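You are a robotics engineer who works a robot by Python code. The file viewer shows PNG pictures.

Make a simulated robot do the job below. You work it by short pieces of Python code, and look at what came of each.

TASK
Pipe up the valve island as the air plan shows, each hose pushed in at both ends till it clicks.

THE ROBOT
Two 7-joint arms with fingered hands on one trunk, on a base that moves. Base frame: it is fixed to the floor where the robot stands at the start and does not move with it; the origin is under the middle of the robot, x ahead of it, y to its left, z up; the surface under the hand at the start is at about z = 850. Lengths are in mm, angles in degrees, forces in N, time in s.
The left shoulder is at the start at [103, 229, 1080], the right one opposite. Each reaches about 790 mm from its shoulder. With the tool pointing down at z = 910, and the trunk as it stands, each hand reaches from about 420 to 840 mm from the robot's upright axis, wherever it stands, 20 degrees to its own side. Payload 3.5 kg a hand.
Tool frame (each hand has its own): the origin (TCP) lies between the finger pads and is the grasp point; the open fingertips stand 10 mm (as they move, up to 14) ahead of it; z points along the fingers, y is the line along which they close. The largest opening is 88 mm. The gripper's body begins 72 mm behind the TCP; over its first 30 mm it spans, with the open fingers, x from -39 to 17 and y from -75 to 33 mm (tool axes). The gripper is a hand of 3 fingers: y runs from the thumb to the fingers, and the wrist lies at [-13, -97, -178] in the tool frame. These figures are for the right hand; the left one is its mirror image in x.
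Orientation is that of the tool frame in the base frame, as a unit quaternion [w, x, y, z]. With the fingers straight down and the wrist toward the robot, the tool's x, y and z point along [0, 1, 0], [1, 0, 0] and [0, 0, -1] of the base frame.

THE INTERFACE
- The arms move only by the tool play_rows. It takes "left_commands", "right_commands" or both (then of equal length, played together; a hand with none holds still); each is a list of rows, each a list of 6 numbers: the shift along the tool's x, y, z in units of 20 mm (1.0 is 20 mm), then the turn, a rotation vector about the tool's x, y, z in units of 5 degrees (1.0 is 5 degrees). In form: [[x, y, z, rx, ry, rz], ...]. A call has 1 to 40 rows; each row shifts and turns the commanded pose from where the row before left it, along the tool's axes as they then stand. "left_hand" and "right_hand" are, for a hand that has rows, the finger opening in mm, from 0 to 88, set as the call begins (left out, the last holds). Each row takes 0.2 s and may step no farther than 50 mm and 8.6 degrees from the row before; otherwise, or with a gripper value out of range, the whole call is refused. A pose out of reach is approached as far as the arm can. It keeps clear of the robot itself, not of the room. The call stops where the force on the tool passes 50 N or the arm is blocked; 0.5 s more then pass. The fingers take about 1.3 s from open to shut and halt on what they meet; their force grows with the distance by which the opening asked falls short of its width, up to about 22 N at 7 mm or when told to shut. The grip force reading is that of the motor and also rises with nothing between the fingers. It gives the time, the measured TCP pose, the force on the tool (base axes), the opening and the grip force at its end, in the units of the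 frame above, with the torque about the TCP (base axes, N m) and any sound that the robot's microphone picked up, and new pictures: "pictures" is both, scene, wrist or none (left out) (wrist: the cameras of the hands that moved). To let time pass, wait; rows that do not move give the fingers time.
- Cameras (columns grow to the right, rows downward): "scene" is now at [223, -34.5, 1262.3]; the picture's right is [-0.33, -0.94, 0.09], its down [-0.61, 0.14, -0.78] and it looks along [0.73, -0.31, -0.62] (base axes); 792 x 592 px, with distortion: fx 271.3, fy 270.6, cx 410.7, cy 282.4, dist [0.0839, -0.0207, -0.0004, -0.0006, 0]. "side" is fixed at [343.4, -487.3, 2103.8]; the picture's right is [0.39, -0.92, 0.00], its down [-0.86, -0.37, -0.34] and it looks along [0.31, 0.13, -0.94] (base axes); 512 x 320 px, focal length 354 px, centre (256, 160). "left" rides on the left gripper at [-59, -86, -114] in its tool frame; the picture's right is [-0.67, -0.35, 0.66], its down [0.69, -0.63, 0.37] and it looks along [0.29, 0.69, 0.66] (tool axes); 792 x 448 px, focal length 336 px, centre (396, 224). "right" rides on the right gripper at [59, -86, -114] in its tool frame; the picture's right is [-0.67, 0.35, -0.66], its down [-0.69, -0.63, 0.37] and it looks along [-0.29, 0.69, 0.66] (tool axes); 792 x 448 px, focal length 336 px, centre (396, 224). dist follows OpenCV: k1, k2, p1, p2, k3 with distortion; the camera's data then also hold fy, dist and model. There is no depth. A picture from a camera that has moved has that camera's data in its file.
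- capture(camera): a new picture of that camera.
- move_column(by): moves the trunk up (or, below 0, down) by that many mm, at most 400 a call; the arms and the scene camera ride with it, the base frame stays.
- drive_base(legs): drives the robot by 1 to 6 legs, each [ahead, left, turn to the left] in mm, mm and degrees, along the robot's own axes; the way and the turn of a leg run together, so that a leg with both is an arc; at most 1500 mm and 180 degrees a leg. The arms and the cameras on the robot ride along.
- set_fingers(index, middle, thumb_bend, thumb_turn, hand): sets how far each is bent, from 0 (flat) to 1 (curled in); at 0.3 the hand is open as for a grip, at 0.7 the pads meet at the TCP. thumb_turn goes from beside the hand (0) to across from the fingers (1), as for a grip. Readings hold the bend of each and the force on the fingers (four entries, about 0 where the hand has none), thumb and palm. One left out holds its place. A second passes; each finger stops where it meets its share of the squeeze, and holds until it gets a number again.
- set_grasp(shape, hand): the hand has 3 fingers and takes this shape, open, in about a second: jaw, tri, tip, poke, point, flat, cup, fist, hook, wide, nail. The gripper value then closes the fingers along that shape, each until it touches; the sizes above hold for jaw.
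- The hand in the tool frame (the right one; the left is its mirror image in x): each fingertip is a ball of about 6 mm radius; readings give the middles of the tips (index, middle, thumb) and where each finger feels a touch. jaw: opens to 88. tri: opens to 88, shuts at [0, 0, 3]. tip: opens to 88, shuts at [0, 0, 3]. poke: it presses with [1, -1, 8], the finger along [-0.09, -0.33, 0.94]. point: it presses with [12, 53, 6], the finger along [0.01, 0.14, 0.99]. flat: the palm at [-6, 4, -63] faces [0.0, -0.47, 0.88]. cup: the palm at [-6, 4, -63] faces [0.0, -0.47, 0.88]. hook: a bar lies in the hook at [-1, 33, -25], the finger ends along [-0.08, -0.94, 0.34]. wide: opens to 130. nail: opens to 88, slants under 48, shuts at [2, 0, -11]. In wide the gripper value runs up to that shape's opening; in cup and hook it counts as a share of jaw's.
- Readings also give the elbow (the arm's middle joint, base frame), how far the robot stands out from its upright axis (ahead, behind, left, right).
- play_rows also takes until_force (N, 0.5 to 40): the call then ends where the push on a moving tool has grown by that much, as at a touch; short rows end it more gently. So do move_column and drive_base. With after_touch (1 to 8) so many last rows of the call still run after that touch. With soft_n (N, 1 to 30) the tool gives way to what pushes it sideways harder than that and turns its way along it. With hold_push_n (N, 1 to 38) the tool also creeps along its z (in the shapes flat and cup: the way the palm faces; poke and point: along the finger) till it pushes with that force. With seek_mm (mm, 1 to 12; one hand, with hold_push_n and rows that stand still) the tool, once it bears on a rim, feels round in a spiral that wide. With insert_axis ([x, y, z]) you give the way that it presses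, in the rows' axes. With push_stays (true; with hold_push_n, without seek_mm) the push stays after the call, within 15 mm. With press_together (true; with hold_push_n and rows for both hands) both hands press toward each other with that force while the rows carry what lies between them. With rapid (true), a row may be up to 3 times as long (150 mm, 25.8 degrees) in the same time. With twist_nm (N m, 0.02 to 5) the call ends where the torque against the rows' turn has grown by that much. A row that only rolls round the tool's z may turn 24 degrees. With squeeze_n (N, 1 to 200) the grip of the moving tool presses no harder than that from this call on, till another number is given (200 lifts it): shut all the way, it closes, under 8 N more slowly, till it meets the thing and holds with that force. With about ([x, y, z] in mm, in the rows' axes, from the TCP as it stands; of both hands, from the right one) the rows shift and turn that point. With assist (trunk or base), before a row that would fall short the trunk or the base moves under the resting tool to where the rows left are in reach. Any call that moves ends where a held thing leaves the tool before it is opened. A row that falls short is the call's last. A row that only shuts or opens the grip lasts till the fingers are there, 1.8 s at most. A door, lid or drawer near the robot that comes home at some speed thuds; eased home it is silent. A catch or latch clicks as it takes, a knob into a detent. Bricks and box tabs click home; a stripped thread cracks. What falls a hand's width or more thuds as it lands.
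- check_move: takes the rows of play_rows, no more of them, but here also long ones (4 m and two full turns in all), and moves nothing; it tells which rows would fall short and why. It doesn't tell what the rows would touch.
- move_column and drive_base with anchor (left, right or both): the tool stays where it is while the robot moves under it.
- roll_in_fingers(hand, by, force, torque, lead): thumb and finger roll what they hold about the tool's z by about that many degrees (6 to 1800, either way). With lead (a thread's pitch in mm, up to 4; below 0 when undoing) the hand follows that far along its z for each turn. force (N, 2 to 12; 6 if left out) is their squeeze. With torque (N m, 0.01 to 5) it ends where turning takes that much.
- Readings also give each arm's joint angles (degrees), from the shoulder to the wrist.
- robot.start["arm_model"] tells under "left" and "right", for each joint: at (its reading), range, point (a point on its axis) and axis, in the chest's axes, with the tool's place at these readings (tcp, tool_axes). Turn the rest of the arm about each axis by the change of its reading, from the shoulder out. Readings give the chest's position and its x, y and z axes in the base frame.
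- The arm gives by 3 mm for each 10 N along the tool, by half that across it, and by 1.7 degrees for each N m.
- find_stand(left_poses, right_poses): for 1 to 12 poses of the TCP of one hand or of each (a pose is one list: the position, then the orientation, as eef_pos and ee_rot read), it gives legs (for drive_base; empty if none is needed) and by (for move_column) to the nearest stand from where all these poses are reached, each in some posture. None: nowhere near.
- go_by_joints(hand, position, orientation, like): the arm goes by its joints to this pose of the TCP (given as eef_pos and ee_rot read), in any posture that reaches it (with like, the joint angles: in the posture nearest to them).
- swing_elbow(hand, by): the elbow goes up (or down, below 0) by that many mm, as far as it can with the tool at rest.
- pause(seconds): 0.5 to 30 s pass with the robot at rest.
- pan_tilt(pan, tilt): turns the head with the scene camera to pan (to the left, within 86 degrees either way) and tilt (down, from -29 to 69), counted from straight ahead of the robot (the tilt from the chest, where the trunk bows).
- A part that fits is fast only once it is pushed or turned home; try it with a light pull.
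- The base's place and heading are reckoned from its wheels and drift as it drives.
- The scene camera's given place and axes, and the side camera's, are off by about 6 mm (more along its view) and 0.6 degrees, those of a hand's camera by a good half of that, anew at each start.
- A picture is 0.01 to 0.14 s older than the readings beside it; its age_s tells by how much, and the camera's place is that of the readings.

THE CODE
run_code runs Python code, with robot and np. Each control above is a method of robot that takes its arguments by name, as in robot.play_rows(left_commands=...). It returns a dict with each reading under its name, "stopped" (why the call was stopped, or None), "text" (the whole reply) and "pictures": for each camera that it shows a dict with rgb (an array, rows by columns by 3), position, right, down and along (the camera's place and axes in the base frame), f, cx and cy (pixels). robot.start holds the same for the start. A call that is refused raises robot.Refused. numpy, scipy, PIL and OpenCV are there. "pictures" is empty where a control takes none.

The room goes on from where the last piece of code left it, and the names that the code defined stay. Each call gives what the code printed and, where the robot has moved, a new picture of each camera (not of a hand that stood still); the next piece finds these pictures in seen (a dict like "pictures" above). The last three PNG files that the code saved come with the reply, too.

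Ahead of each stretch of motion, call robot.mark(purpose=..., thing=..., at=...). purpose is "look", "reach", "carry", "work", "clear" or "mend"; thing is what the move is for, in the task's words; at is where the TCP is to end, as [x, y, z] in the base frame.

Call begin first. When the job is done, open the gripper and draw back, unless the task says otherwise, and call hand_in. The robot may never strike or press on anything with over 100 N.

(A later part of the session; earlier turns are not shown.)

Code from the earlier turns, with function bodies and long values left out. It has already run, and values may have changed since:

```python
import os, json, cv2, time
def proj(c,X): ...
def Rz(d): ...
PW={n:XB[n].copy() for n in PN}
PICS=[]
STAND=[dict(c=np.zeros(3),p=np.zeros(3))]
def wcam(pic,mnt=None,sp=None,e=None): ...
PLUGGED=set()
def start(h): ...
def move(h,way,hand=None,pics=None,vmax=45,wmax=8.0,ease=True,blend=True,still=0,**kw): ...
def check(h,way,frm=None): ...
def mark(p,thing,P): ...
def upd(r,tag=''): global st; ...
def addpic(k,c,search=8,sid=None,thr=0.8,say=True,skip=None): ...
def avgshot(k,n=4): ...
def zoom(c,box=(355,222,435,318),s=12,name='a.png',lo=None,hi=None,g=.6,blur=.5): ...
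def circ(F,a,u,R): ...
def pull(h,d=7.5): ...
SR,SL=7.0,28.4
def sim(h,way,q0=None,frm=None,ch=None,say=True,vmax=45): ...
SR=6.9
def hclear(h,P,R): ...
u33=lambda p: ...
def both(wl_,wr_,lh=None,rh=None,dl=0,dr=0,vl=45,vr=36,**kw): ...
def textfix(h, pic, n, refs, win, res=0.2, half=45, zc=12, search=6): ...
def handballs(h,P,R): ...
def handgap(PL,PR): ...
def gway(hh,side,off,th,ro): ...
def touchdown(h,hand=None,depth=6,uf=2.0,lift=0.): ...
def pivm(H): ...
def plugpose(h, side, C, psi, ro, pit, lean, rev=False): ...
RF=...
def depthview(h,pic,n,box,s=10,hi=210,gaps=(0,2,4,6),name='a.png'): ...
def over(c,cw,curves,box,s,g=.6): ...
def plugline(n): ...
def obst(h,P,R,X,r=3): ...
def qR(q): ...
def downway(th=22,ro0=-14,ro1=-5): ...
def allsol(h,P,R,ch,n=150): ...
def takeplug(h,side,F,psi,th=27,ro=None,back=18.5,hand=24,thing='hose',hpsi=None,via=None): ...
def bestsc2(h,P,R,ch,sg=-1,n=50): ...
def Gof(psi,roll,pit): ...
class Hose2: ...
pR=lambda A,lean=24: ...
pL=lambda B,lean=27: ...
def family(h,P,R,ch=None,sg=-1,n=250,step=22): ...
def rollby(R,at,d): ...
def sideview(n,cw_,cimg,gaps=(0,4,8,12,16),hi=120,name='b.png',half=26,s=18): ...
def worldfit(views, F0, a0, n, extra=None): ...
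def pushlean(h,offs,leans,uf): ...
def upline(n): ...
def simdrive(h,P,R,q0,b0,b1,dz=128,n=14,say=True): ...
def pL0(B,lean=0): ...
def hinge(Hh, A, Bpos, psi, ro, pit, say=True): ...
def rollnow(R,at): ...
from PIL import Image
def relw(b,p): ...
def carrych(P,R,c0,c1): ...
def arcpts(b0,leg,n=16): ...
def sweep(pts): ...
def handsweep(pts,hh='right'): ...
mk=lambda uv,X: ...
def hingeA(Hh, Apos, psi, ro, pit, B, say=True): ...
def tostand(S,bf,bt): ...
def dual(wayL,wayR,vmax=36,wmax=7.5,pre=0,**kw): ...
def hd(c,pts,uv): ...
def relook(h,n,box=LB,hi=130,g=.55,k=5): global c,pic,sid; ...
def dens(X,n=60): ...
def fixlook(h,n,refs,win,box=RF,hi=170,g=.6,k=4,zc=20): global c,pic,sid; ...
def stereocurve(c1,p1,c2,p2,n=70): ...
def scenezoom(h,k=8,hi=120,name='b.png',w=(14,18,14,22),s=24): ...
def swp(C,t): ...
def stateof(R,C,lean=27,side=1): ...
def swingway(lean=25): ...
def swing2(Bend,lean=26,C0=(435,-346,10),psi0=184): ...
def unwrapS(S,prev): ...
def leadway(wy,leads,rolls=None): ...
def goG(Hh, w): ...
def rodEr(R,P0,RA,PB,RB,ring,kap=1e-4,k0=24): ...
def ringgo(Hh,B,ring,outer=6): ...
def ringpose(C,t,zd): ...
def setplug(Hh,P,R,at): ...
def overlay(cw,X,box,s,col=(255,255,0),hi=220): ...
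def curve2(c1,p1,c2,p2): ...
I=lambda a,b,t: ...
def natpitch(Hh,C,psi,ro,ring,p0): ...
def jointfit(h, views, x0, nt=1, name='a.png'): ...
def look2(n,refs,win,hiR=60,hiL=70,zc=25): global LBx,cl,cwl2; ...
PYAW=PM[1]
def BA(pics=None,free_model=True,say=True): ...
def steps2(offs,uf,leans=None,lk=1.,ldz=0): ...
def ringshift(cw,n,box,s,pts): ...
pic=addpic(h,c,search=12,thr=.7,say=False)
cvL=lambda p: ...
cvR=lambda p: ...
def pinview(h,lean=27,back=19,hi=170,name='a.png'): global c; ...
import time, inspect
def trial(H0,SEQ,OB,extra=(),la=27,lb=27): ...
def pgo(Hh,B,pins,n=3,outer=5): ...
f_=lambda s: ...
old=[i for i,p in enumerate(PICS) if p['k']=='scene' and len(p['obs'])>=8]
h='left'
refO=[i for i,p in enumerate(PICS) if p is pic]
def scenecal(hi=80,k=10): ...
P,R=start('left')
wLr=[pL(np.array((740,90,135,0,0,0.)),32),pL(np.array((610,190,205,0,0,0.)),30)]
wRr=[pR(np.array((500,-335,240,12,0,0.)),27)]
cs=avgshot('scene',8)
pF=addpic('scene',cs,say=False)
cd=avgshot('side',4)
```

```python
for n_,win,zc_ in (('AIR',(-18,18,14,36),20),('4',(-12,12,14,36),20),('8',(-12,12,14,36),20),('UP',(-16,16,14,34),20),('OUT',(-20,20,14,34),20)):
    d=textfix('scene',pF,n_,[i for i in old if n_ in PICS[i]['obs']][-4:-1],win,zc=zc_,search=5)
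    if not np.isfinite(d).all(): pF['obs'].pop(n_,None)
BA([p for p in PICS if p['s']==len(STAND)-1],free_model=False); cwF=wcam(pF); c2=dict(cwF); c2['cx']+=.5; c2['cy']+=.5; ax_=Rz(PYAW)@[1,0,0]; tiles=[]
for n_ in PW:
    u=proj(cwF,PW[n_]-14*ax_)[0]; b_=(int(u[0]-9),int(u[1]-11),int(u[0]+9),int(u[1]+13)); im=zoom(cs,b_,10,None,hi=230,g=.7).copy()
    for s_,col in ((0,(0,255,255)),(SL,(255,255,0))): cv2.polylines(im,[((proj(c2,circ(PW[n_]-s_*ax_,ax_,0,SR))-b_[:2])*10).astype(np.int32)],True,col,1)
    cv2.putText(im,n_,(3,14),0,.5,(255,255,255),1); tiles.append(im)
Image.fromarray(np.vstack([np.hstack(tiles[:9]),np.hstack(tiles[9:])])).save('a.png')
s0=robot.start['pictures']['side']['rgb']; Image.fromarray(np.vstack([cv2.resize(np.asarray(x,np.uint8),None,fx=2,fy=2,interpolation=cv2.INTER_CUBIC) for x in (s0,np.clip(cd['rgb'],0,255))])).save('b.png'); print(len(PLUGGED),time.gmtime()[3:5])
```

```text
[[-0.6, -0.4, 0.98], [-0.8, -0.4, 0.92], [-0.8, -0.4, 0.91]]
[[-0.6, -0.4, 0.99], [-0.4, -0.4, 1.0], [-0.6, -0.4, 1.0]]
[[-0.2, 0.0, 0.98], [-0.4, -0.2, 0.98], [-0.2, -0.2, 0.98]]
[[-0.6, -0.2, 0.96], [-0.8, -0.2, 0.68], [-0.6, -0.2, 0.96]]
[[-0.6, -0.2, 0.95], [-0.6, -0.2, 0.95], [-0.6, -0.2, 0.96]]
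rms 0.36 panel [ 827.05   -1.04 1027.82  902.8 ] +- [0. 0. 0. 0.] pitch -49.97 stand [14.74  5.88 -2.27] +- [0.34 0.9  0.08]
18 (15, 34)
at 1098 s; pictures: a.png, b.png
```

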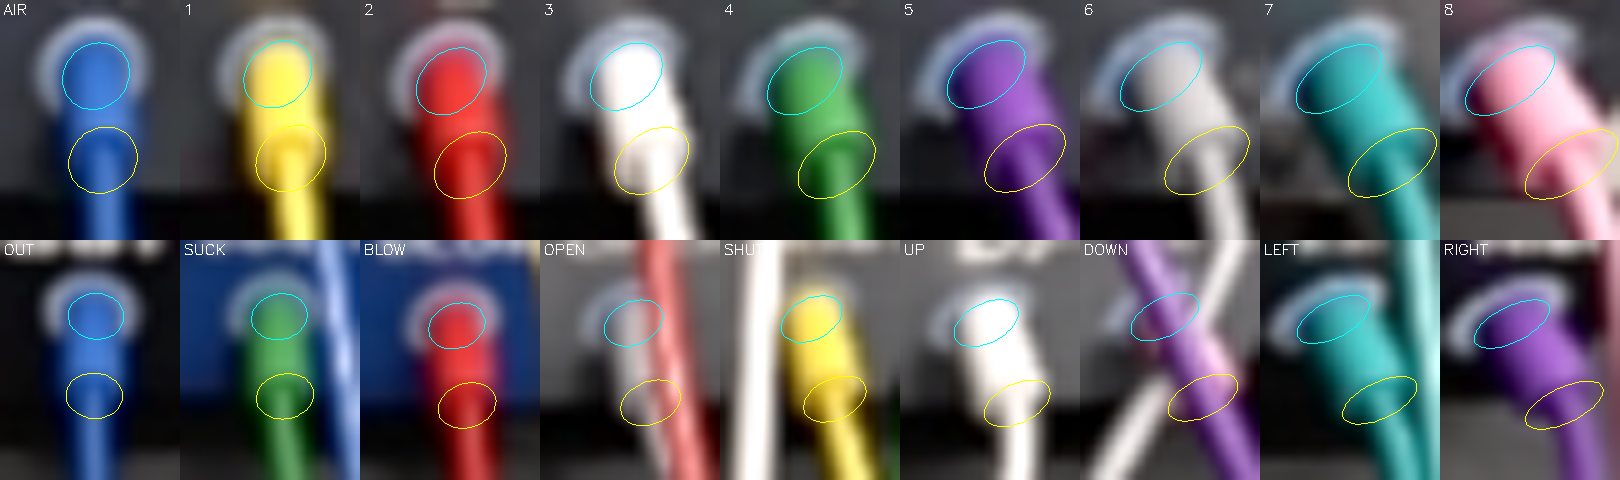

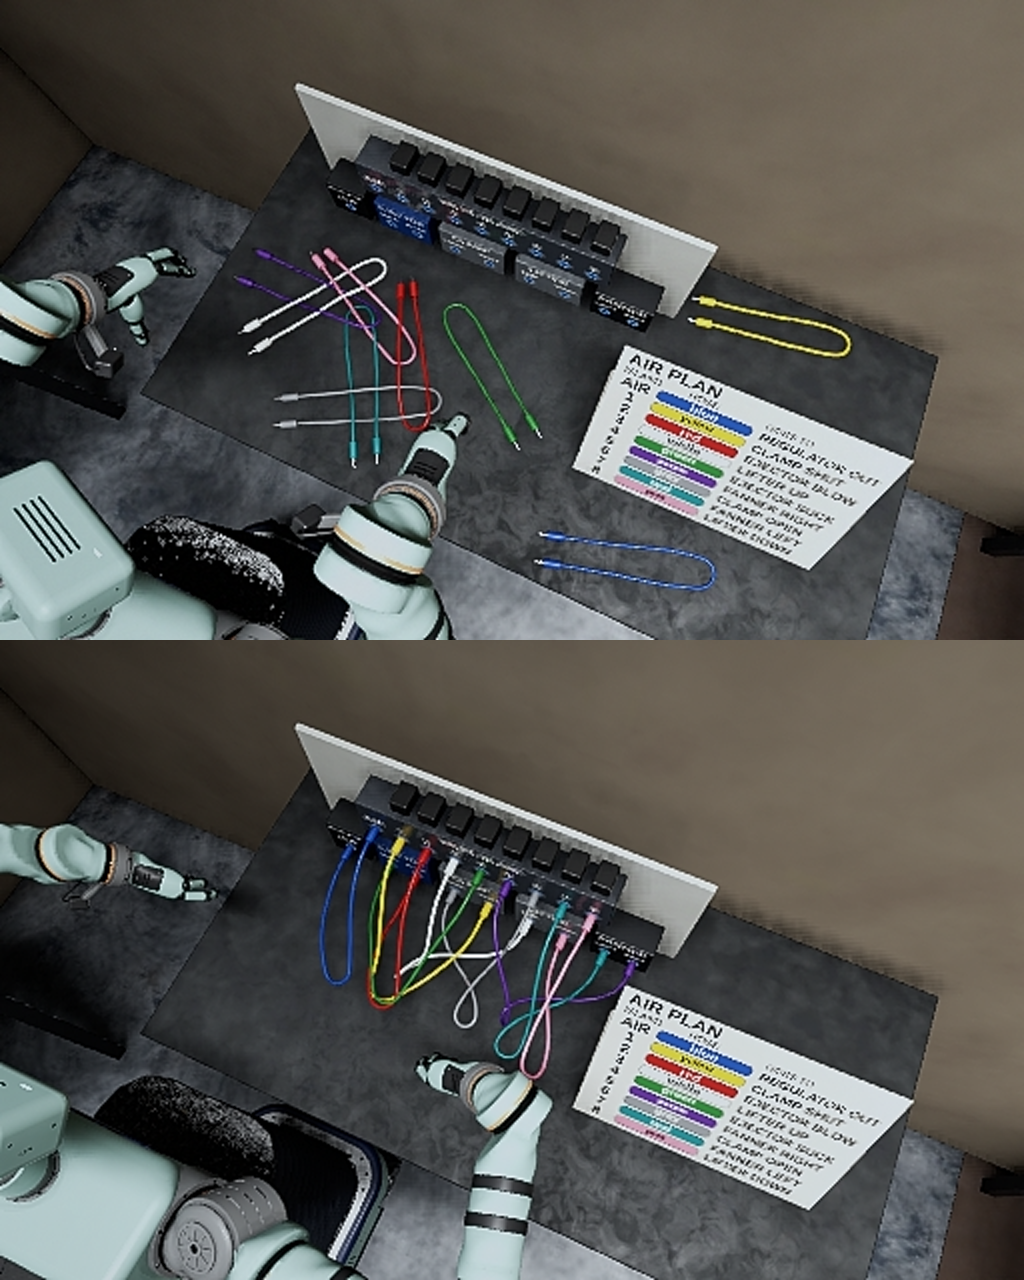

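Request:
hand_in()

```text
Handed in.
```

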